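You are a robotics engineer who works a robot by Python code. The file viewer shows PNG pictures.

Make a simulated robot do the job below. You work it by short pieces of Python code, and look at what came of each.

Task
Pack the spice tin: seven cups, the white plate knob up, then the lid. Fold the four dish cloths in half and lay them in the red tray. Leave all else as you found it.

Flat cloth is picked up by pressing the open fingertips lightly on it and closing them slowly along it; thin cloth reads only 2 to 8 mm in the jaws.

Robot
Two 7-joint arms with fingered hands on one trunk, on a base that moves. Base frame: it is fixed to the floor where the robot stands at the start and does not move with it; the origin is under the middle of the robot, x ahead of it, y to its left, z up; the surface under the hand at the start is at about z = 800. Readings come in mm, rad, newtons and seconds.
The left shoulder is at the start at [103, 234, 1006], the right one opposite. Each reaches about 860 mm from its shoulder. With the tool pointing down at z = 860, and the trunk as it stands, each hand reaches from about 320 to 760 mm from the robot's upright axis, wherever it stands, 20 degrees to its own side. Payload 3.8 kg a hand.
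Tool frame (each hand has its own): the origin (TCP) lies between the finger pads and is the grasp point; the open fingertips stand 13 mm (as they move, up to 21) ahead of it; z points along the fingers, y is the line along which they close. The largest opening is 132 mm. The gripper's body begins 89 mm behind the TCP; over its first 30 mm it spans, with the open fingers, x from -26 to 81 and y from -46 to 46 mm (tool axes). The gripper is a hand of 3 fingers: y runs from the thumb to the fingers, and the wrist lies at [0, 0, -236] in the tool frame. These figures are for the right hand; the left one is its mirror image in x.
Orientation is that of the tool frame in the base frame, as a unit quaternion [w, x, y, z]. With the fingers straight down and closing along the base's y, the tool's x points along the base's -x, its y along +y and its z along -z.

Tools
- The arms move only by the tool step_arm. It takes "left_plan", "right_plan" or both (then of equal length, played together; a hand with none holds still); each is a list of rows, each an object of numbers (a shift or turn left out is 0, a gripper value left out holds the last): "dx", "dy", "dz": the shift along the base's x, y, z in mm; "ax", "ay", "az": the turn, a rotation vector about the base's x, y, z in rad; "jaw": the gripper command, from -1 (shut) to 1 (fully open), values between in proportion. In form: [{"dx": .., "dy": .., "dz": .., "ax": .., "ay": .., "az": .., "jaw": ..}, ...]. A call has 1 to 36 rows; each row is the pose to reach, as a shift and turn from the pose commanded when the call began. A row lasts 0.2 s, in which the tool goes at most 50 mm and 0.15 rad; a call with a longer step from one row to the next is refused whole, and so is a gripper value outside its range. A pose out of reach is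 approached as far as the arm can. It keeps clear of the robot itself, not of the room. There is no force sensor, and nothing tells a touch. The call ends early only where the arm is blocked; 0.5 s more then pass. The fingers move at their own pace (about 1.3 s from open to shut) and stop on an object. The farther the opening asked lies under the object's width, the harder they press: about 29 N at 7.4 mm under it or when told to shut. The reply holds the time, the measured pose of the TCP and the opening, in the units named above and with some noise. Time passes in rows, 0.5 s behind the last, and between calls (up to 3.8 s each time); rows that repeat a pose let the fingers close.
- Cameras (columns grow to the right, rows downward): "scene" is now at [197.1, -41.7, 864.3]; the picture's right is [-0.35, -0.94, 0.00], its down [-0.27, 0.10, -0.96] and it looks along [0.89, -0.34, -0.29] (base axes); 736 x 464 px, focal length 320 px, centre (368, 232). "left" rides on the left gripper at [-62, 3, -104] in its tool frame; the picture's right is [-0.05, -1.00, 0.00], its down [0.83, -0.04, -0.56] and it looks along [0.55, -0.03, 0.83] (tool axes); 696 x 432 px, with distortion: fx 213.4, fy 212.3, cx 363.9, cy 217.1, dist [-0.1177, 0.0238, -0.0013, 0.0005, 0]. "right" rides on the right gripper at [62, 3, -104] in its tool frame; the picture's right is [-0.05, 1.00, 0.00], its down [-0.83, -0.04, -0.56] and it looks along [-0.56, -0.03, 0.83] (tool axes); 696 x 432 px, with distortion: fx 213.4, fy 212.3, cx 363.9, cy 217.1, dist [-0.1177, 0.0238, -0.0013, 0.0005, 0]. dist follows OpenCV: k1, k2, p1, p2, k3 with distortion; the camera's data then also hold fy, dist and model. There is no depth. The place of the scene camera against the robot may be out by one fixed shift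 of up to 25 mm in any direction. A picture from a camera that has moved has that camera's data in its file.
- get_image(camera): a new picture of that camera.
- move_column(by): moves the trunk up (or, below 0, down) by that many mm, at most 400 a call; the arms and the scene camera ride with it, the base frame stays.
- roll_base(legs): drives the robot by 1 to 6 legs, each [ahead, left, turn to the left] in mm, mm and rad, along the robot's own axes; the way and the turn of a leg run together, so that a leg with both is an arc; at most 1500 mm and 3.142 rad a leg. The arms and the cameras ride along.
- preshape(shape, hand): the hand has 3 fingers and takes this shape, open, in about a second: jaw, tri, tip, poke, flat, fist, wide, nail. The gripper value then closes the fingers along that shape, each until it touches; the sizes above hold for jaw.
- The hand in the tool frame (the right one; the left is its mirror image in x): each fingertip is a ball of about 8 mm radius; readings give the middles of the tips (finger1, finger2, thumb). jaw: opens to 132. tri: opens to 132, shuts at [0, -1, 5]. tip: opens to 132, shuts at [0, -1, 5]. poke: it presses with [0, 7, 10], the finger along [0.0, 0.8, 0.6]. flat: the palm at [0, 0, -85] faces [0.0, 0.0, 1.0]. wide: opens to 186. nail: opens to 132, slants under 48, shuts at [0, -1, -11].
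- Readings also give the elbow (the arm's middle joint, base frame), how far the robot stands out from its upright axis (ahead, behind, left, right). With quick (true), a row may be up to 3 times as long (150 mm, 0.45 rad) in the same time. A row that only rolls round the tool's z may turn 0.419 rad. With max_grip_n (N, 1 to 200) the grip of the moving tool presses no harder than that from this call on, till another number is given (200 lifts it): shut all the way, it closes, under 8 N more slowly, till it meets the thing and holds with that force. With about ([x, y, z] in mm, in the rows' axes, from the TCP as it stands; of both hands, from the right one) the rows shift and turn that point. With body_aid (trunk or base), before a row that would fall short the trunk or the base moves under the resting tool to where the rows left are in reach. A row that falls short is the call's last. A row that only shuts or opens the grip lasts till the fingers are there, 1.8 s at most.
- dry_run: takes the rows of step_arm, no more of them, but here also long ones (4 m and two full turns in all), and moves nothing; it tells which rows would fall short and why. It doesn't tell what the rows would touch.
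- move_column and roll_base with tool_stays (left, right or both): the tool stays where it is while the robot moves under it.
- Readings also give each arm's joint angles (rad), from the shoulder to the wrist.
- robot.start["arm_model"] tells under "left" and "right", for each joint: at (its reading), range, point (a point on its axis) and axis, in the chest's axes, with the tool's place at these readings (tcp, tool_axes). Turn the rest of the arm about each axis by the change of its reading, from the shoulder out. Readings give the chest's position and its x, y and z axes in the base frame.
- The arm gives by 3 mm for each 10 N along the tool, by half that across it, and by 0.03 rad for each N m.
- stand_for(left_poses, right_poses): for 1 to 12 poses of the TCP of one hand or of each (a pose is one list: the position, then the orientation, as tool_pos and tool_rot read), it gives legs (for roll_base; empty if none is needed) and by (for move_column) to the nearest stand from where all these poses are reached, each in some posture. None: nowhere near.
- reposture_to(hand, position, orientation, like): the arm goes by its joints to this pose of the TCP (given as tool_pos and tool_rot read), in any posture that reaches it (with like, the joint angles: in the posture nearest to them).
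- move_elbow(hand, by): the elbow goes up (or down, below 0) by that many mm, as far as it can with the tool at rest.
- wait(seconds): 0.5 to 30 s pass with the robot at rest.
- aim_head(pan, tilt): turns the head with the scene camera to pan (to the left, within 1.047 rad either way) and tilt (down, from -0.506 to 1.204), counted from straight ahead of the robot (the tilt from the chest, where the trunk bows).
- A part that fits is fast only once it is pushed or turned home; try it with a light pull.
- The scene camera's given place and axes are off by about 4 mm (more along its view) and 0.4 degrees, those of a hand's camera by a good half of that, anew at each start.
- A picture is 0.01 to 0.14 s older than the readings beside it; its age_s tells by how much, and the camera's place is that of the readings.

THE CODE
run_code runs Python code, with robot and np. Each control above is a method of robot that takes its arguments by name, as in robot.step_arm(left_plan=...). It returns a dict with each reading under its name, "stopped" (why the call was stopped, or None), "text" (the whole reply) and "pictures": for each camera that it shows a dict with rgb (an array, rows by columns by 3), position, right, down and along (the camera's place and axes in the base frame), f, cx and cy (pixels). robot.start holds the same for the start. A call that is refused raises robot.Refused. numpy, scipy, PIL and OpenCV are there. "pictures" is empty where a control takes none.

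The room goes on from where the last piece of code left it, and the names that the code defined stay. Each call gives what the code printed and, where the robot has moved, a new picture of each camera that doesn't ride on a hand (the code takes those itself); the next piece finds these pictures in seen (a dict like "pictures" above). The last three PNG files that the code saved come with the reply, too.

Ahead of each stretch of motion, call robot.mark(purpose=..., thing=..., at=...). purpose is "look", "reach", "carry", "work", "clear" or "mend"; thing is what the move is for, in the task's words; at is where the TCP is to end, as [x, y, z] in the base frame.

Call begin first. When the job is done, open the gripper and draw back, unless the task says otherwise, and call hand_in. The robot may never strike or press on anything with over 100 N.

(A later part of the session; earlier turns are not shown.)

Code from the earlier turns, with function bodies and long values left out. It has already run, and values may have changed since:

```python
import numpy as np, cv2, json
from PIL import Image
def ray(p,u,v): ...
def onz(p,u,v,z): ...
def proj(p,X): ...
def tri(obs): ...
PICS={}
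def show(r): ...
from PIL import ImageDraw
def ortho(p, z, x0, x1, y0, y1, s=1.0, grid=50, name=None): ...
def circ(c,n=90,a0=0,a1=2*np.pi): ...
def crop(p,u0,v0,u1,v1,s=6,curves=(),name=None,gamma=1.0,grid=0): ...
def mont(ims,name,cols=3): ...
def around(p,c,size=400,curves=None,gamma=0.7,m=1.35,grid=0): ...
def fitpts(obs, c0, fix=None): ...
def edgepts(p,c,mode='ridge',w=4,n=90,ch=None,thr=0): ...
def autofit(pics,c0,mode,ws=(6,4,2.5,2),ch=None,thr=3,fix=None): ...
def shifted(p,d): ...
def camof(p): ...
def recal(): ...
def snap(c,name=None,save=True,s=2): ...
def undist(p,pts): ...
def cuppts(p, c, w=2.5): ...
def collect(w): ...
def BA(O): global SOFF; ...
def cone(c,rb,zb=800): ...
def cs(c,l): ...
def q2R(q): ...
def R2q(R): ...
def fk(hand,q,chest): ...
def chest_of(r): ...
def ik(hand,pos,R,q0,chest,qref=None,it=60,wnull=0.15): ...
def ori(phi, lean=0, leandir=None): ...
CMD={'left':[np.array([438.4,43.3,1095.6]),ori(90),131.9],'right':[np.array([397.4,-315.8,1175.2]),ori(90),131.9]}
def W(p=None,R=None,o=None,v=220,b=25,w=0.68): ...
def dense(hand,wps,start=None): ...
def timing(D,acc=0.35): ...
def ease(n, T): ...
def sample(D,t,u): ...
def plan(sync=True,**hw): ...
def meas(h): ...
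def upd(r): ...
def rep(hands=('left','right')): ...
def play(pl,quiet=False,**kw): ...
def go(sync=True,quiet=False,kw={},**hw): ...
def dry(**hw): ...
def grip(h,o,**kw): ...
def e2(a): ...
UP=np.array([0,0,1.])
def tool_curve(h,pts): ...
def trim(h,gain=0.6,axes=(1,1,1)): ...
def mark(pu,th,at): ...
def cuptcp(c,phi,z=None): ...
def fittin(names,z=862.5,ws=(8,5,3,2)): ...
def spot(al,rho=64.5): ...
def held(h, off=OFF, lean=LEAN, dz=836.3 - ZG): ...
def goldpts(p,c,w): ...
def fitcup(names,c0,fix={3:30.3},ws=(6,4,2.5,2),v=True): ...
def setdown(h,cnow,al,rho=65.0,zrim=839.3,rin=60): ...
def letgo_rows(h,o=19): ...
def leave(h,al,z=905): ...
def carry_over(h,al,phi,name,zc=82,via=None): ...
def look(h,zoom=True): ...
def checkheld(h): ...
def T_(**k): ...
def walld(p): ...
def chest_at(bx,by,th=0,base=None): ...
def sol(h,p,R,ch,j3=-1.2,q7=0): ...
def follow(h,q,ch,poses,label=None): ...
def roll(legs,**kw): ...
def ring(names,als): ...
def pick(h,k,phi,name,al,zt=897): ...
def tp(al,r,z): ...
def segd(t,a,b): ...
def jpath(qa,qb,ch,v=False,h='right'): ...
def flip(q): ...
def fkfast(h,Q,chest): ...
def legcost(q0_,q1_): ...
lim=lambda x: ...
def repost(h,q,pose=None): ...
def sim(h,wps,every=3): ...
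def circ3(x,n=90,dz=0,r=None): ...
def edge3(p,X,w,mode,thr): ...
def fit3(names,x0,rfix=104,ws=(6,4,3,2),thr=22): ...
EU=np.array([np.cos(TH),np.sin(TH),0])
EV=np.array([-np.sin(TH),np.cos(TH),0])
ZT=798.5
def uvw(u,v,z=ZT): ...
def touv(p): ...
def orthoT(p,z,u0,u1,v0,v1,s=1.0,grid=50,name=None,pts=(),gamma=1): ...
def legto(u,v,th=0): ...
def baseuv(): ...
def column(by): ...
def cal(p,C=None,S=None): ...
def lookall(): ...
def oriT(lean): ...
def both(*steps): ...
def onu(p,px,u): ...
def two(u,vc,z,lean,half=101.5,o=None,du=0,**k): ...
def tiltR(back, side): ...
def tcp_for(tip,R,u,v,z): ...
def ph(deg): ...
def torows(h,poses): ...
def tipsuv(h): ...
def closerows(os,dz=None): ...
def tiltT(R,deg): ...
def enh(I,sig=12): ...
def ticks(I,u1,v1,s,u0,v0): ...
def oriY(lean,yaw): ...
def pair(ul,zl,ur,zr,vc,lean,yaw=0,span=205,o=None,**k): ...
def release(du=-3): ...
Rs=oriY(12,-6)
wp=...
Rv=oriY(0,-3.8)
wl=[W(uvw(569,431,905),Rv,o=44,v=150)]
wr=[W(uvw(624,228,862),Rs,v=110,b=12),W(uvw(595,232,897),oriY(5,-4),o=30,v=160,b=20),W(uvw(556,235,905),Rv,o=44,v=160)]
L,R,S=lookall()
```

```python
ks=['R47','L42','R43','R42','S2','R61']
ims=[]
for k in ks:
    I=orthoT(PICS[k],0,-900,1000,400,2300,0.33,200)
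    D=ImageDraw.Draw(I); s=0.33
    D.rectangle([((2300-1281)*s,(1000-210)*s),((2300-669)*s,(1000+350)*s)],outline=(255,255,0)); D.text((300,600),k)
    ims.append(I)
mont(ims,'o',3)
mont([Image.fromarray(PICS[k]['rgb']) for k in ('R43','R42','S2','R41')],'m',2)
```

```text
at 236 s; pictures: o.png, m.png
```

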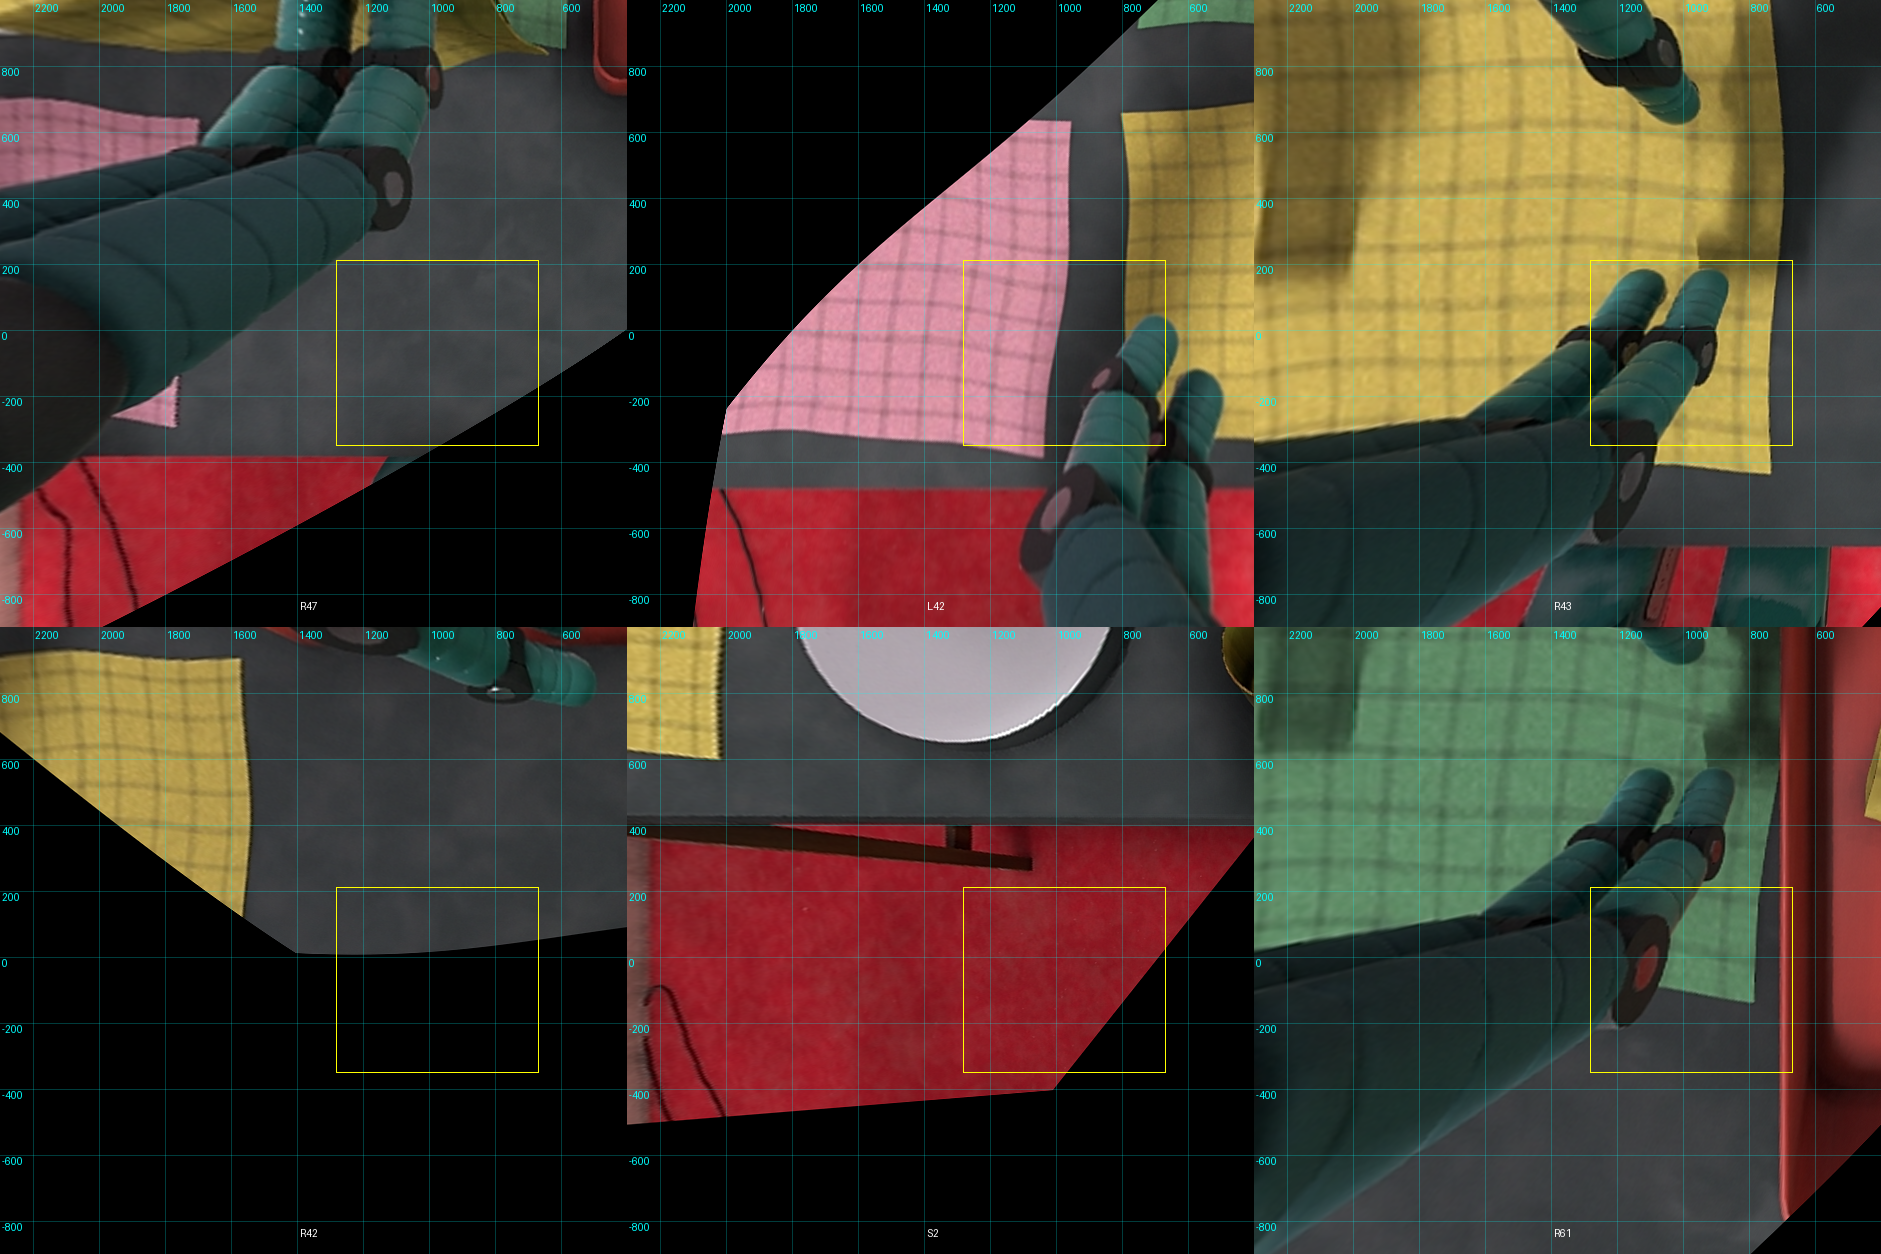

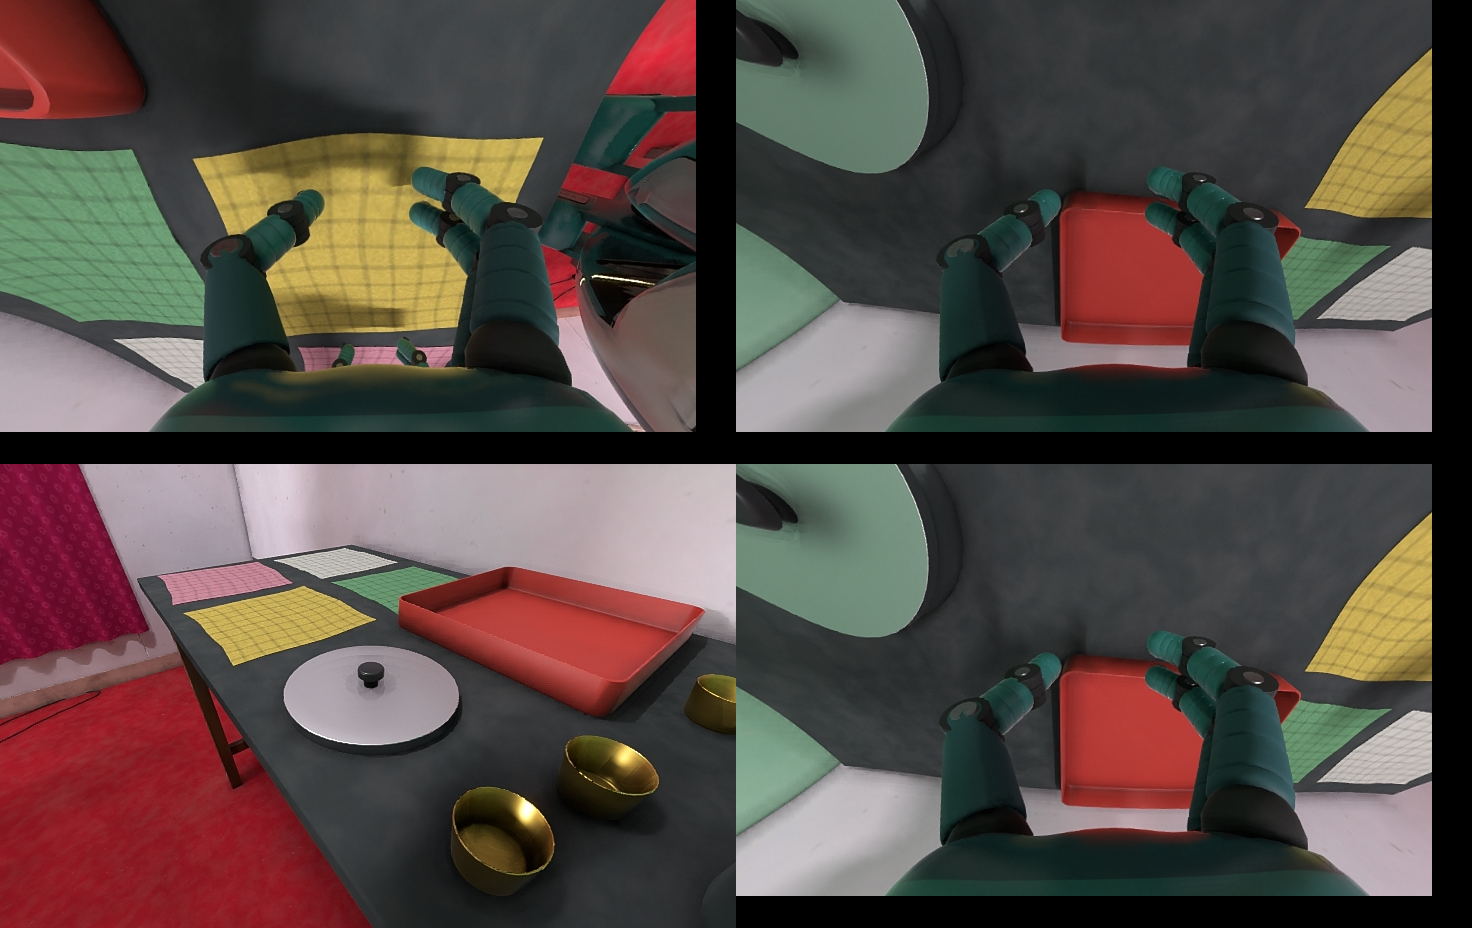

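```python
mark('reach','pink dish cloth',uvw(400,976,905))
l1=legto(-70,700); l2=[0.0,275.0,0.0]
print(l1,l2)
roll([l1,l2])
print(baseuv(),touv(meas('left')[0]),touv(meas('right')[0]))
L,R,S=lookall()
mont([orthoT(PICS[k],ZT+2,230,580,800,1150,2.4,50) for k in(L,R)],'o',2)
orthoT(PICS[S],ZT+2,230,903,750,1200,1.5,50,'os')
```

```text
[-161.75666146558055, 367.8835046476755, -0.0005889741755010225] [0.0, 275.0, 0.0]
left pos [561.6 999.  905.4] err [0.  0.  0.2] rerr [0.001 0.011 0.   ] open 43.4 elbow [497.3, 1288.3, 1111.4] q [1.773, 0.922, -1.126, 1.824, -1.546, 1.672, 1.222] tips [[-12.1, 29.8, 4.8], [12.0, 30.1, 5.5], [0.2, -31.1, 4.1]]
right pos [516.7 806.  904.5] err [ 0.   0.  -0.2] rerr [0.    0.003 0.   ] open 42.7 elbow [384.1, 542.3, 1101.7] q [1.73, 0.927, -1.07, 1.897, 1.574, -1.703, -1.73] tips [[12.1, 30.4, 4.5], [-12.2, 30.0, 5.1], [0.2, -30.3, 5.1]]
t 242.2 stopped None out [548.0, 280.0, 436.0, 444.0] chest [105.9, 967.1, 1107.1] base [72.5, 975.0, -0.151]
[-77.5 974.6   0.1] [ 402.1562 1073.157 ] [387.311  875.5599]
at 242 s; pictures: scene, o.png, os.png
```

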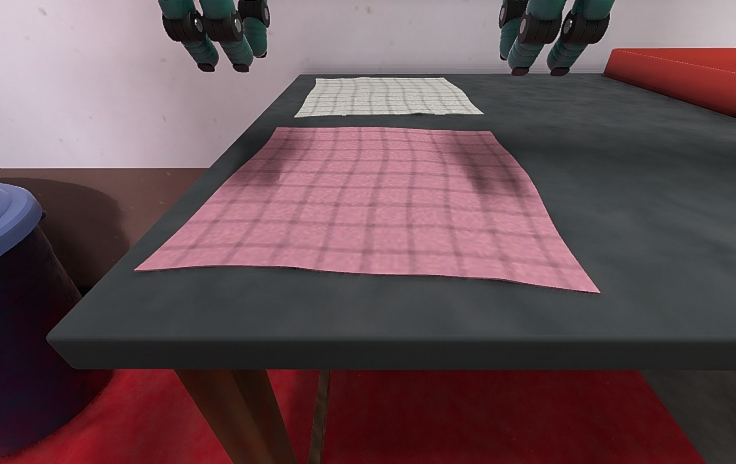

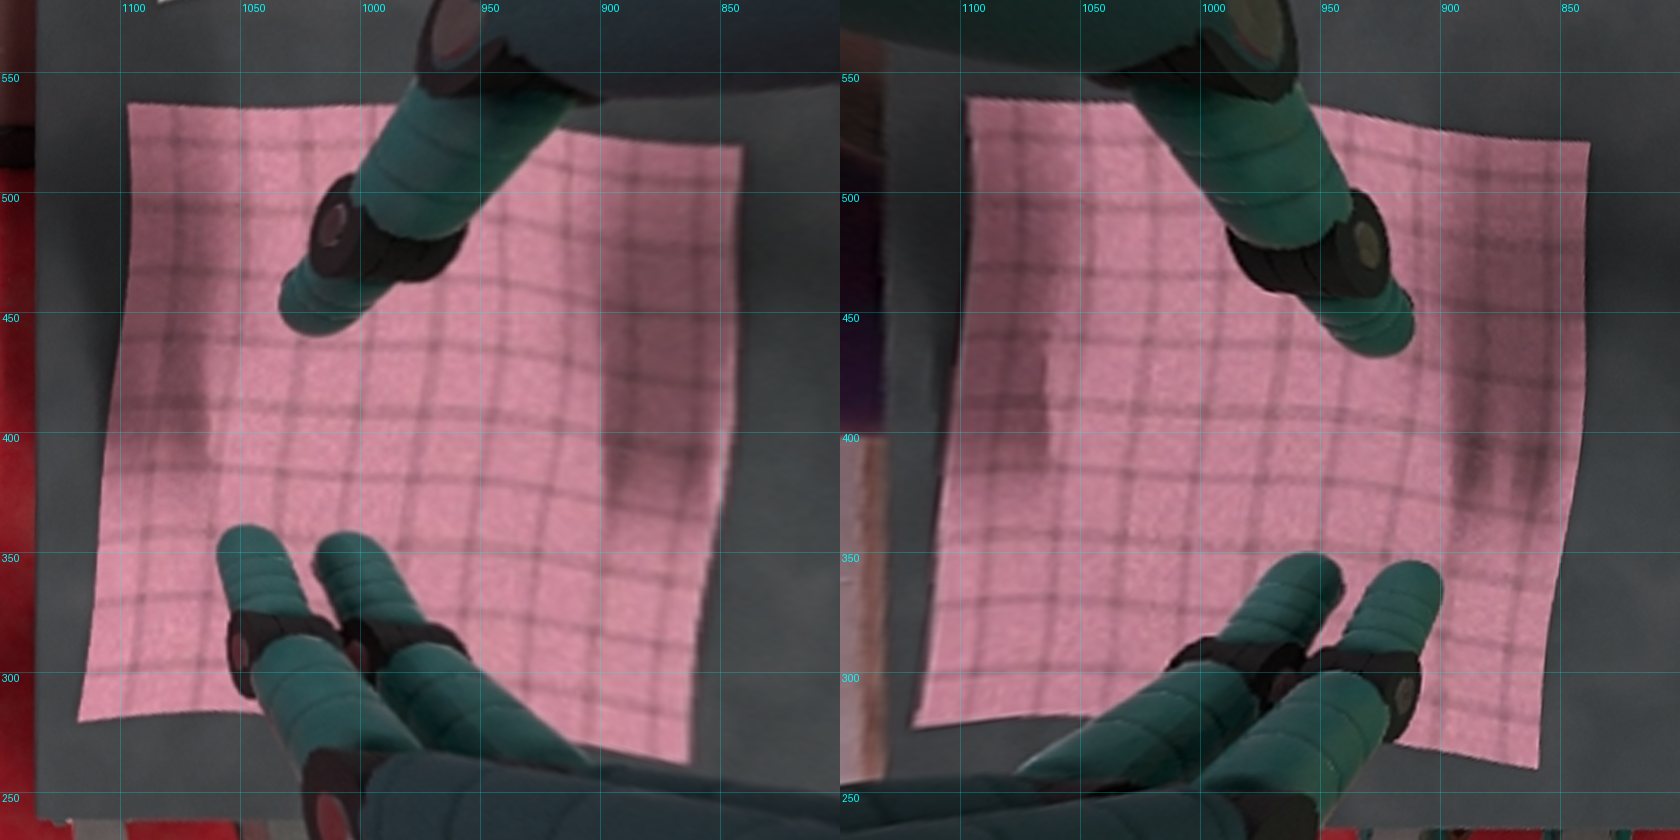

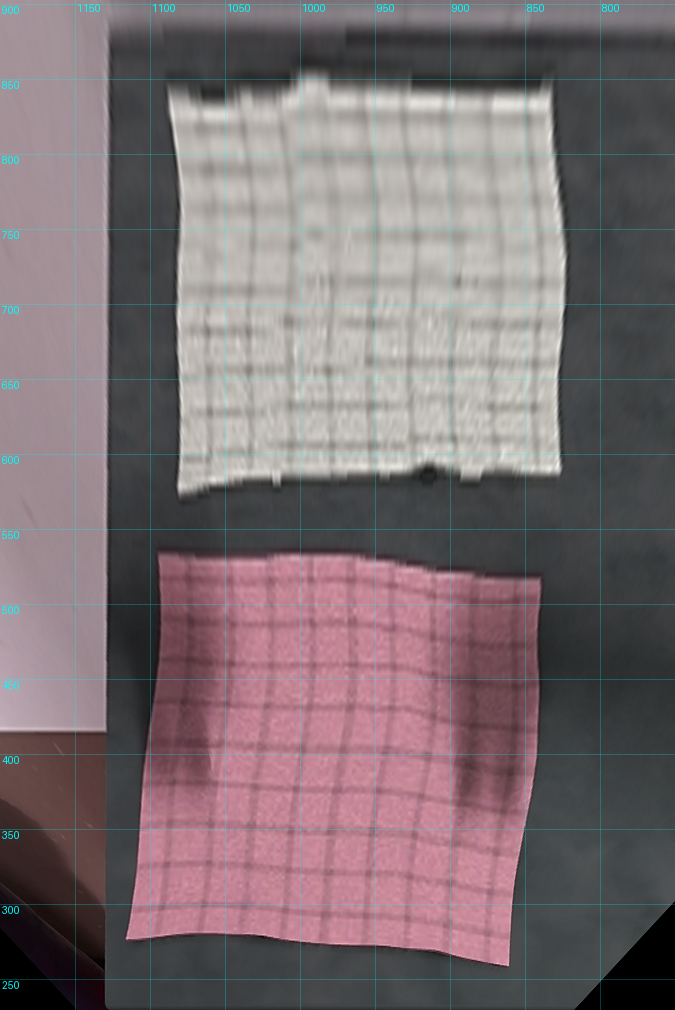

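```python
mark('reach','pink dish cloth',uvw(401,972,811))
Rv=oriY(0,-4.6); Rl=tiltT(Rv,0.52); Rr=tiltT(Rv,0.64)
go(left=[W(uvw(408.5,1077,824),Rl,v=150,b=4),W(uvw(408.5,1077,810.2),Rl,v=35)],right=[W(uvw(393,871,824),Rr,v=150,b=4),W(uvw(393,871,810),Rr,v=35)])
print(tipsuv('left'),tipsuv('right'))
L,R,S=lookall(); print(PICS[L]['right'][2],PICS[R]['right'][2]); Lb,Rb=L,R
mont([orthoT(PICS[k],ZT+2,230,580,800,1150,2.4,50) for k in(L,R)],'o',2)
```

```text
left pos [ 568.8 1001.2  815. ] err [ 0.3 -0.6  4.8] rerr [0.006 0.004 0.008] open 43.9 elbow [492.8, 1287.9, 1061.4] q [1.632, 0.874, -1.206, 1.772, -1.702, 1.543, 1.166] tips [[-12.1, 29.8, 4.8], [12.0, 30.1, 5.5], [0.3, -30.1, 4.5]]
right pos [521.2 801.5 813.3] err [-0.4  0.9  3.3] rerr [-0.002 -0.004  0.   ] open 43.9 elbow [378.2, 543.5, 1055.2] q [1.581, 0.885, -1.154, 1.854, 1.403, -1.58, -1.761] tips [[12.1, 30.4, 4.5], [-12.2, 30.0, 5.1], [-0.9, -31.0, 4.5]]
t 243.9 stopped None out [556.0, 280.0, 434.0, 442.0] chest [104.0, 969.3, 1106.6] base [72.5, 975.2, -0.151]
[[ 380.0141 1090.662   810.6871]
 [ 377.9755 1066.6493  809.8944]
 [ 438.868  1073.9984  810.0571]] [[361.1439 862.1688 809.0355]
 [363.4854 886.3575 808.3786]
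 [423.3866 870.2067 808.5856]]
-0.016972639218719505 0.004820644860724009
at 244 s; pictures: scene, o.png
```

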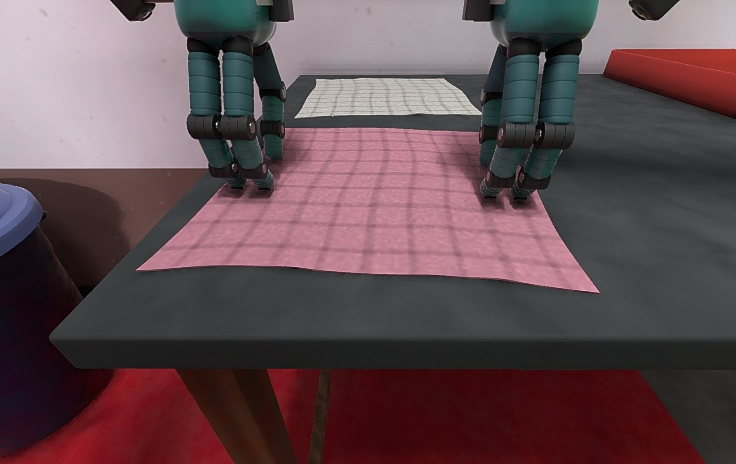

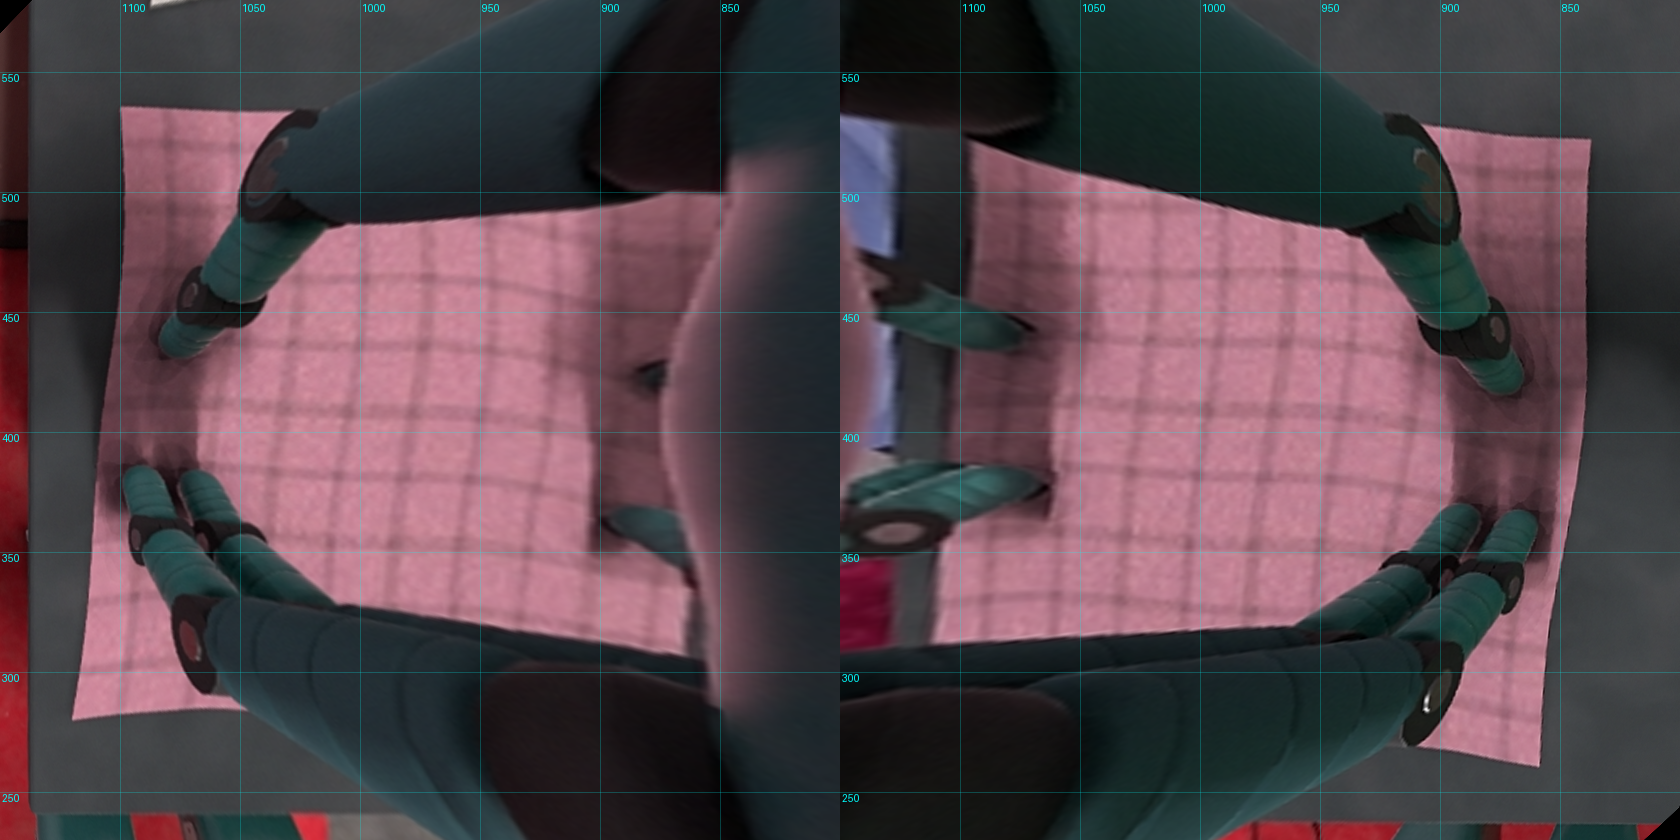

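```python
mark('work','pink dish cloth: pinch its midline',uvw(401,972,811))
pl={}
for h,dg,dz in(('left',-0.3,0),('right',0.35,-0.4)):
    p,Rr_,o=CMD[h]; R2=tiltT(Rr_,dg); p=p+UP*dz
    pl[h]=[(p,R2,o_) for o_ in(44,39,34,29)]
play(pl)
print(tipsuv('left'),tipsuv('right'))
L,R,S=lookall(); print(PICS[L]['right'][2],PICS[R]['right'][2])
mont([orthoT(PICS[k],ZT+2,230,580,800,1150,2.4,50) for k in(L,R)],'o',2)
```

```text
left pos [ 565.  1001.6  813.8] err [-3.5 -0.2  3.6] rerr [ 0.003  0.017 -0.004] open 23.4 elbow [495.1, 1287.6, 1063.8] q [1.63, 0.876, -1.206, 1.78, -1.698, 1.543, 1.161] tips [[-12.5, 16.7, 2.9], [11.6, 21.1, 5.4], [0.5, -14.9, 2.7]]
right pos [520.5 802.  812. ] err [-1.1  1.4  2.4] rerr [-0.001 -0.     0.001] open 15.8 elbow [376.4, 543.0, 1053.7] q [1.578, 0.881, -1.155, 1.845, 1.408, -1.58, -1.766] tips [[11.8, 9.4, 0.3], [-11.5, 8.1, 0.7], [0.7, -6.0, -2.3]]
t 246.5 stopped None out [545.0, 280.0, 435.0, 441.0] chest [104.2, 969.2, 1106.2] base [72.5, 975.2, -0.151]
[[ 389.4763 1090.1148  811.2413]
 [ 383.0039 1066.4744  808.8622]
 [ 419.8622 1074.4913  810.7848]] [[381.373  861.1665 811.8818]
 [384.4998 884.2911 811.414 ]
 [397.6425 871.0185 814.1999]]
-0.019126774108431714 0.01613404462292107
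at 247 s; pictures: scene, o.png
```

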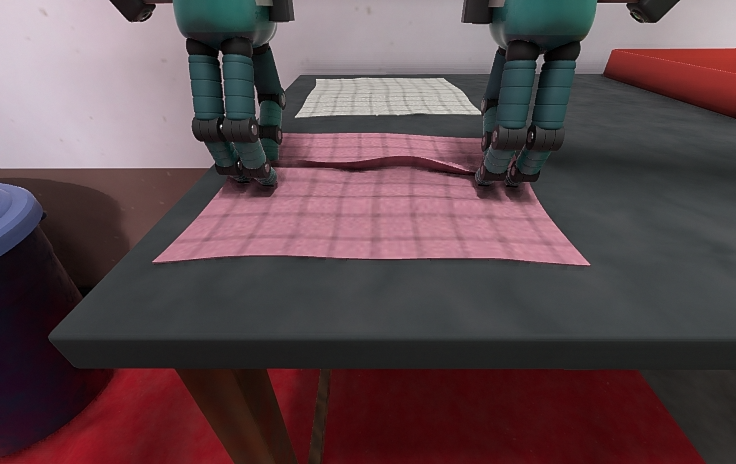

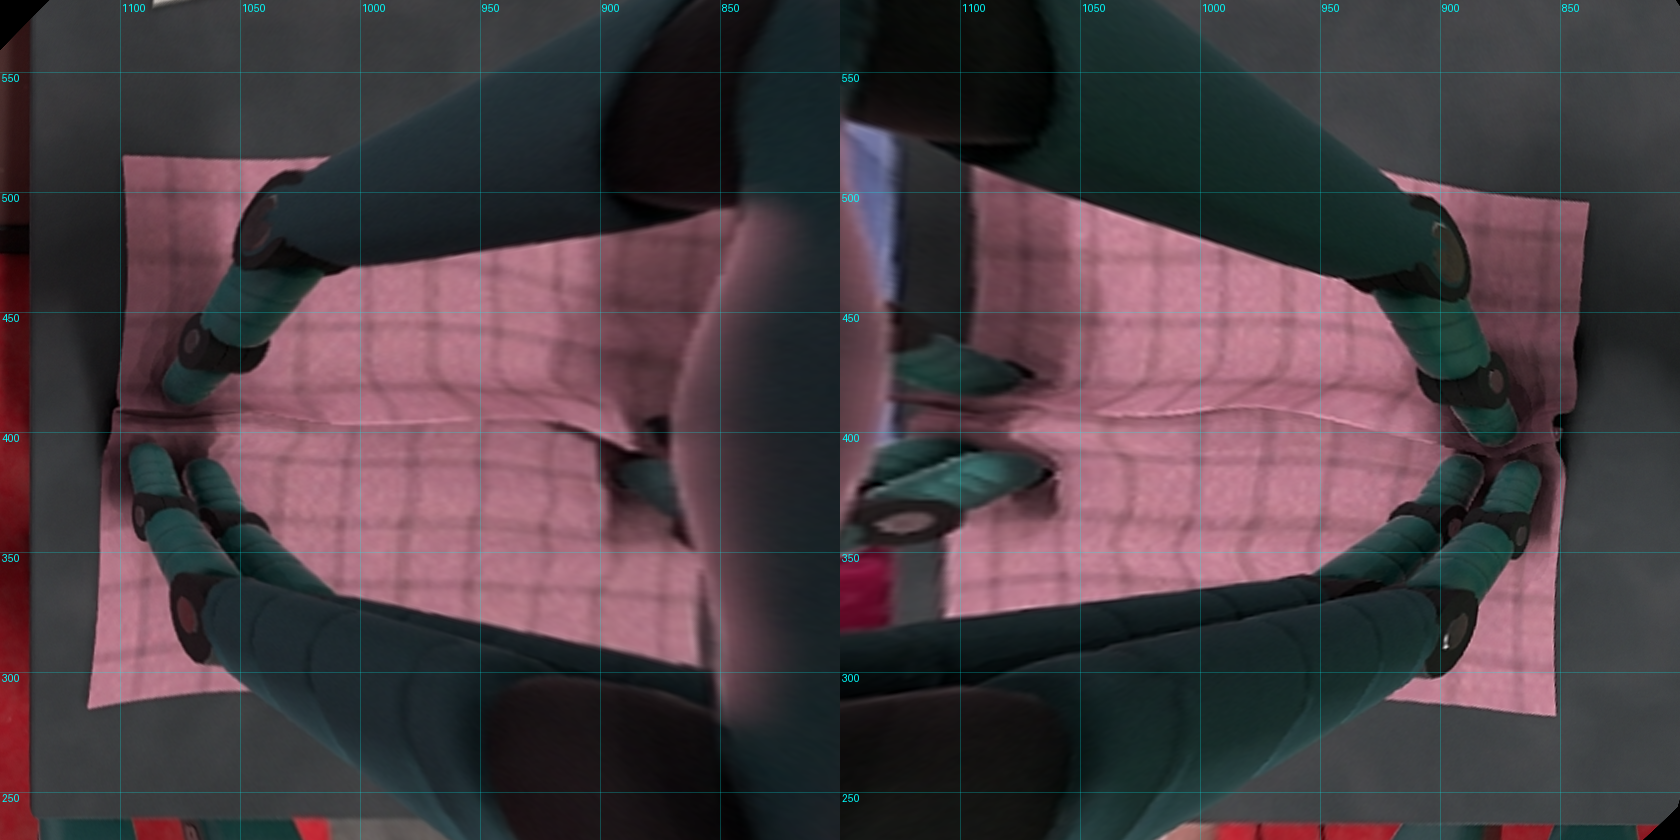

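```python
pl={}
for h,os in(('left',[20,13,6,0]),('right',[15,9,4,0])):
    p,Rr_,o=CMD[h]; pl[h]=[(p+UP*dz,Rr_,o) for o,dz in zip(os,[0.2,0.5,0.9,1.3])]
play(pl)
L,R,S=lookall()
mont([orthoT(PICS[k],ZT+2,230,580,800,1150,2.4,50) for k in(L,R)],'o',2)
mont([crop(PICS[k],260,130,500,270,4) for k in(L,R)],'c',2)
```

```text
left pos [ 568.3 1001.3  812.9] err [-0.2 -0.5  1.4] rerr [ 0.004  0.01  -0.002] open 8.7 elbow [495.1, 1287.6, 1063.8] q [1.63, 0.874, -1.208, 1.778, -1.705, 1.541, 1.162] tips [[-11.9, 8.1, 3.1], [11.8, 6.3, 3.0], [0.6, -3.8, 0.6]]
right pos [519.5 802.2 813.9] err [-2.1  1.6  3. ] rerr [ 0.001 -0.002  0.001] open 5.6 elbow [377.3, 543.1, 1050.5] q [1.581, 0.883, -1.152, 1.847, 1.414, -1.581, -1.766] tips [[12.0, 7.1, 2.9], [-12.2, 4.4, 1.9], [-0.3, -1.6, -0.9]]
t 248.9 stopped None out [541.0, 280.0, 434.0, 441.0] chest [104.5, 969.3, 1106.3] base [72.6, 975.2, -0.151]
at 249 s; pictures: scene, o.png, c.png
```

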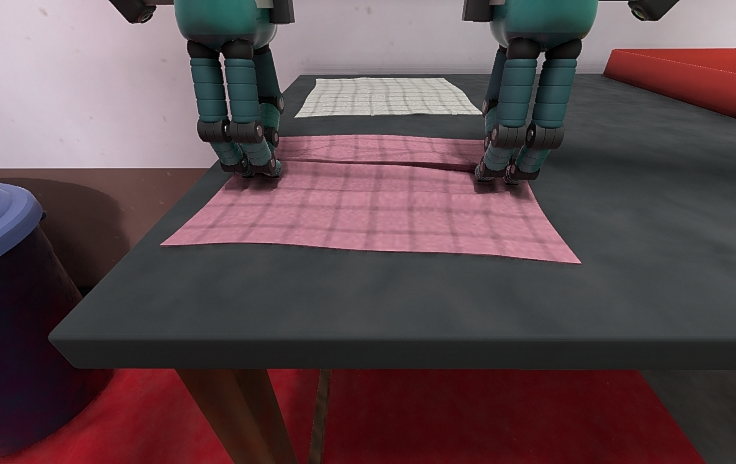

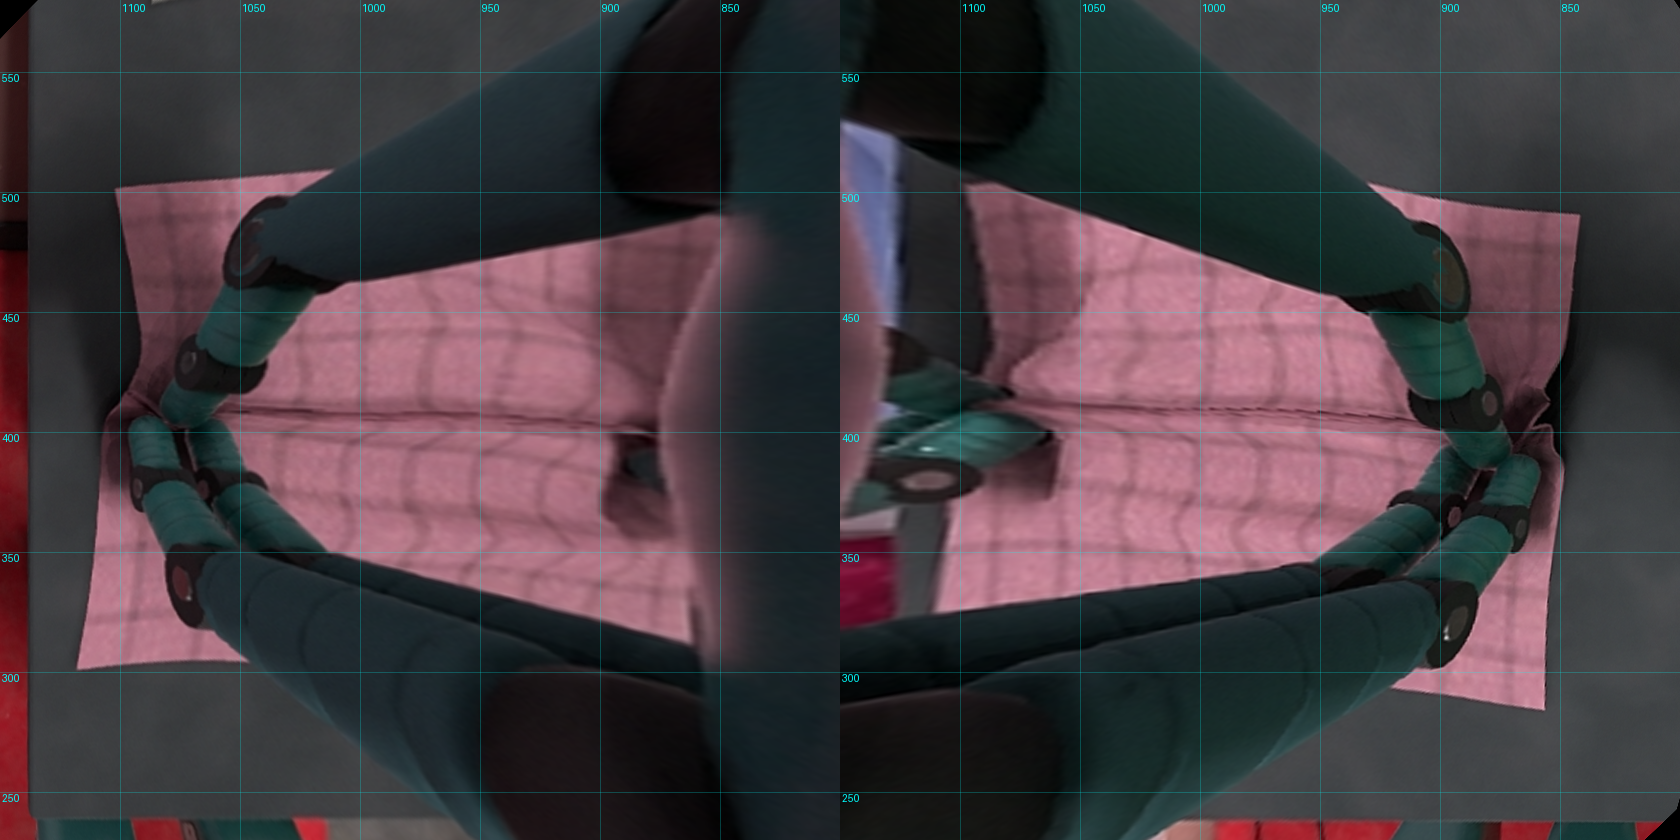

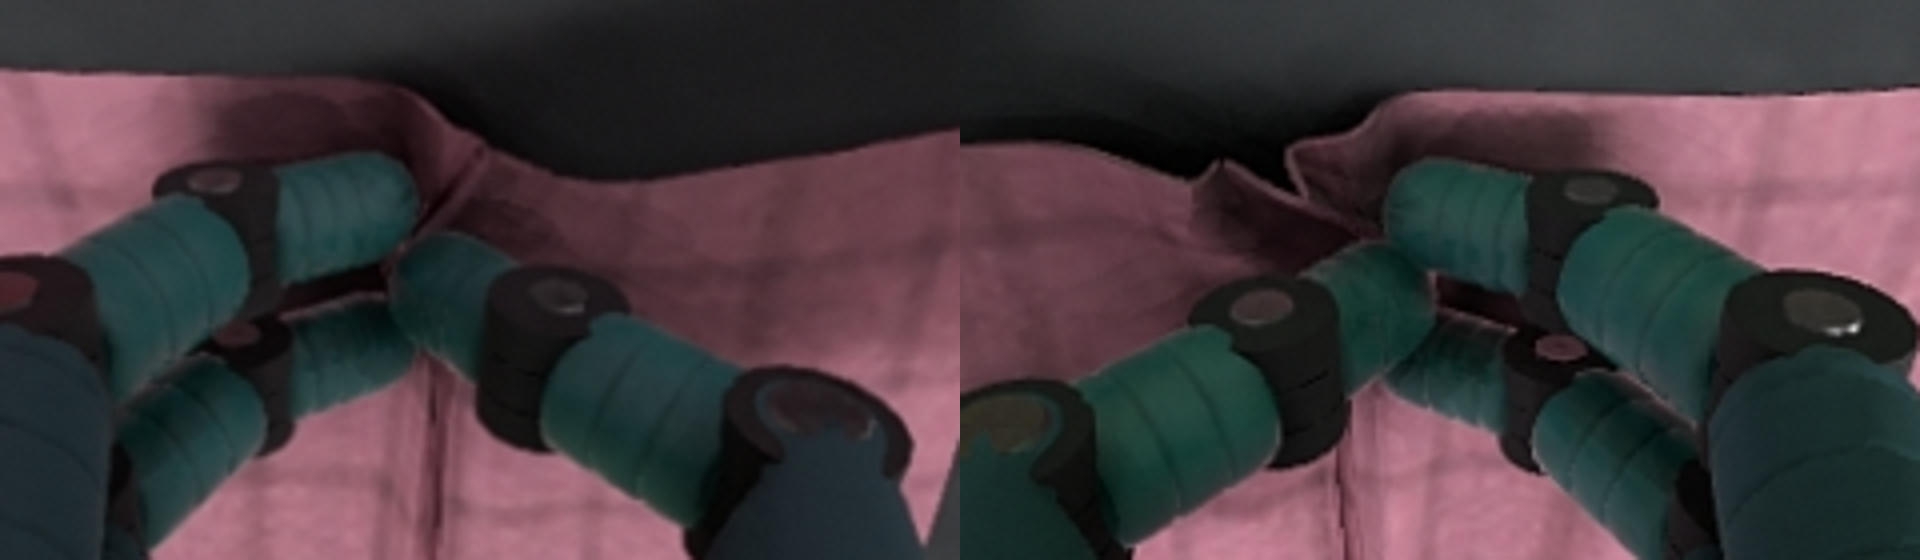

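```python
mark('work','pink dish cloth: fold in half',uvw(575,974,1010))
sp=np.linalg.norm(meas('left')[0]-meas('right')[0]); print(sp,touv(meas('left')[0]),touv(meas('right')[0]))
SP=206.5
go(**both(pair(408.5,832,392.5,832,974,0,-4.6,span=SP,v=50,b=5),pair(410,935,396,935,974,3,-4,span=SP,v=130,b=25),pair(480,990,474,990,974,18,-1.5,span=SP,v=170,b=40),pair(575,1010,575,1010,974,28,0,span=SP,v=170)))
L,R,S=lookall()
mont([Image.fromarray(PICS[k]['rgb']) for k in (L,R)],'m',2)
```

```text
204.9957316628811 [ 408.4255 1076.4549] [390.6594 872.2329]
left pos [ 732.4  974.8 1008.8] err [-0.6 -1.8 -1.2] rerr [0.005 0.012 0.002] open 7.4 elbow [502.6, 1252.2, 1158.3] q [1.939, 0.859, -1.107, 1.499, -1.899, 1.548, 1.044] tips [[-12.2, 8.1, 2.3], [11.8, 6.3, 3.0], [0.6, -3.8, 0.6]]
right pos [ 702.   772.5 1009.1] err [ 0.6 -0.  -0.9] rerr [0.004 0.006 0.004] open 0.0 elbow [400.7, 572.8, 1149.6] q [1.909, 0.867, -1.065, 1.513, 1.218, -1.564, -2.103] tips [[12.3, -4.4, 1.8], [-12.4, -2.0, 2.8], [-0.3, 4.5, -1.0]]
t 252.0 stopped None out [683.0, 280.0, 412.0, 419.0] chest [104.7, 967.8, 1108.2] base [72.6, 975.2, -0.151]
at 253 s; pictures: scene, m.png
```

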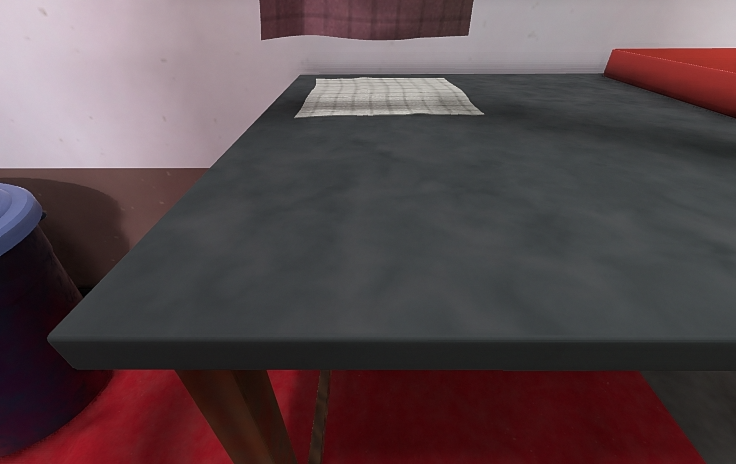

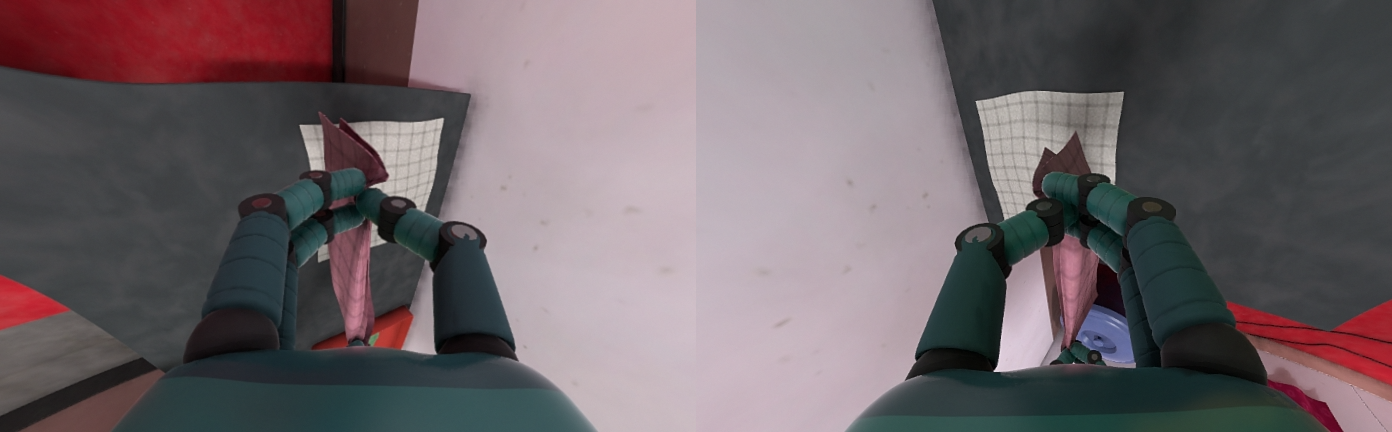

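```python
mont([crop(PICS[L],290,90,430,380,4),crop(PICS[R],310,90,450,380,4)],'c',2)
crop(PICS[S],240,0,500,60,6,name='s',grid=10)
```

```text
at 253 s; pictures: c.png, s.png
```

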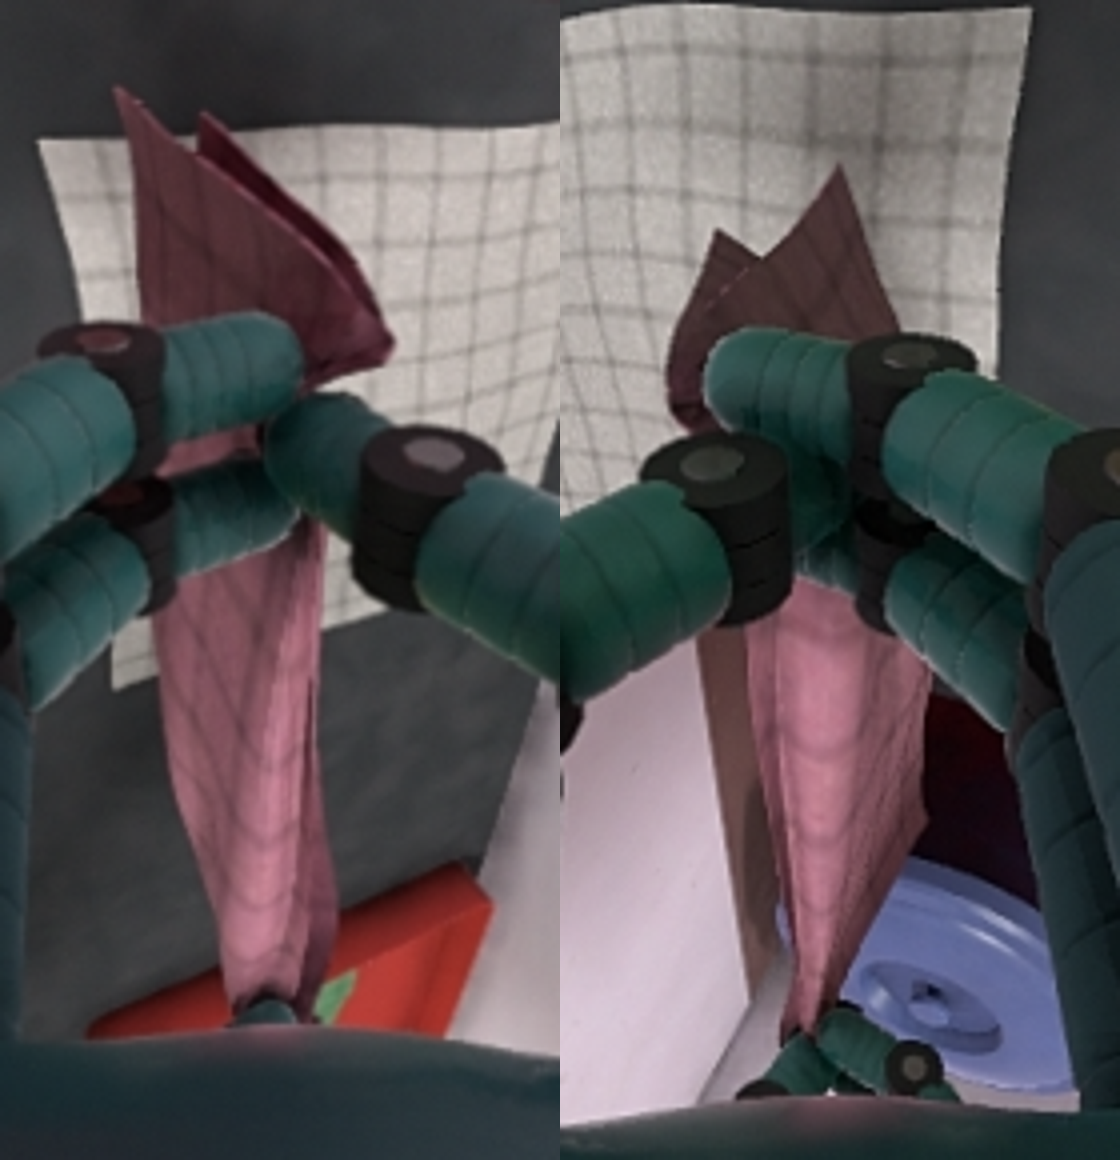

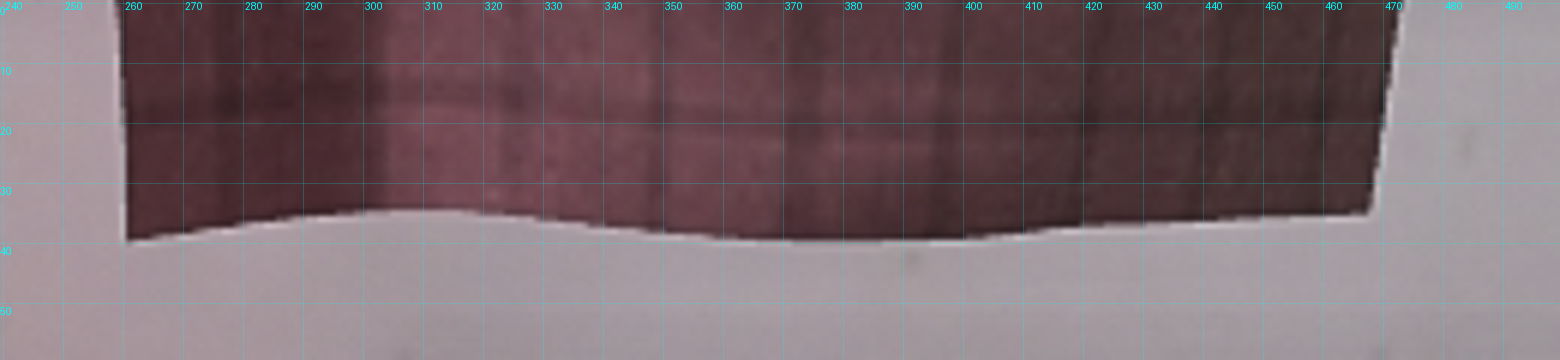

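```python
mark('carry','pink dish cloth',uvw(745,333,1010))
b=baseuv(); print(b)
l1=[0.0,-270.0,0.0]
l2=[float(92-b[0]),float(335-(b[1]-270)),float(-np.radians(b[2]))]
print(l2)
roll([l1,l2])
print(baseuv(),touv(meas('left')[0]),touv(meas('right')[0]))
L,R,S=lookall()
mont([crop(PICS[L],290,90,430,220,6,grid=10),crop(PICS[R],310,90,450,220,6,grid=10),crop(PICS[S],240,0,310,60,12,grid=10),crop(PICS[S],430,0,500,60,12,grid=10)],'c',2)
mont([orthoT(PICS[k],812,540,890,150,510,2,50) for k in(L,R)],'o',2)
```

```text
[-77.4 974.8   0.1]
[169.4, -369.79999999999995, -0.0017453292519943296]
left pos [ 807.7  323.7 1009.4] err [ 0.   0.  -0.3] rerr [0.007 0.012 0.   ] open 7.4 elbow [574.6, 600.1, 1154.2] q [1.939, 0.86, -1.107, 1.499, -1.899, 1.546, 1.042] tips [[-12.2, 8.1, 2.3], [11.8, 6.3, 3.0], [0.6, -3.8, 0.6]]
right pos [ 778.6  119.2 1010.4] err [0.  0.  0.2] rerr [0.003 0.006 0.   ] open 0.0 elbow [475.8, -82.4, 1147.9] q [1.908, 0.867, -1.066, 1.515, 1.218, -1.564, -2.1] tips [[12.3, -4.4, 1.8], [-12.4, -2.0, 2.8], [-0.3, 4.5, -1.0]]
t 259.9 stopped None out [684.0, 280.0, 413.0, 419.0] chest [180.3, 312.7, 1106.6] base [148.6, 317.2, -0.141]
[ 98.3 336.2   0.7] [748.6705 443.4562] [751.1987 236.9116]
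at 261 s; pictures: scene, c.png, o.png
```

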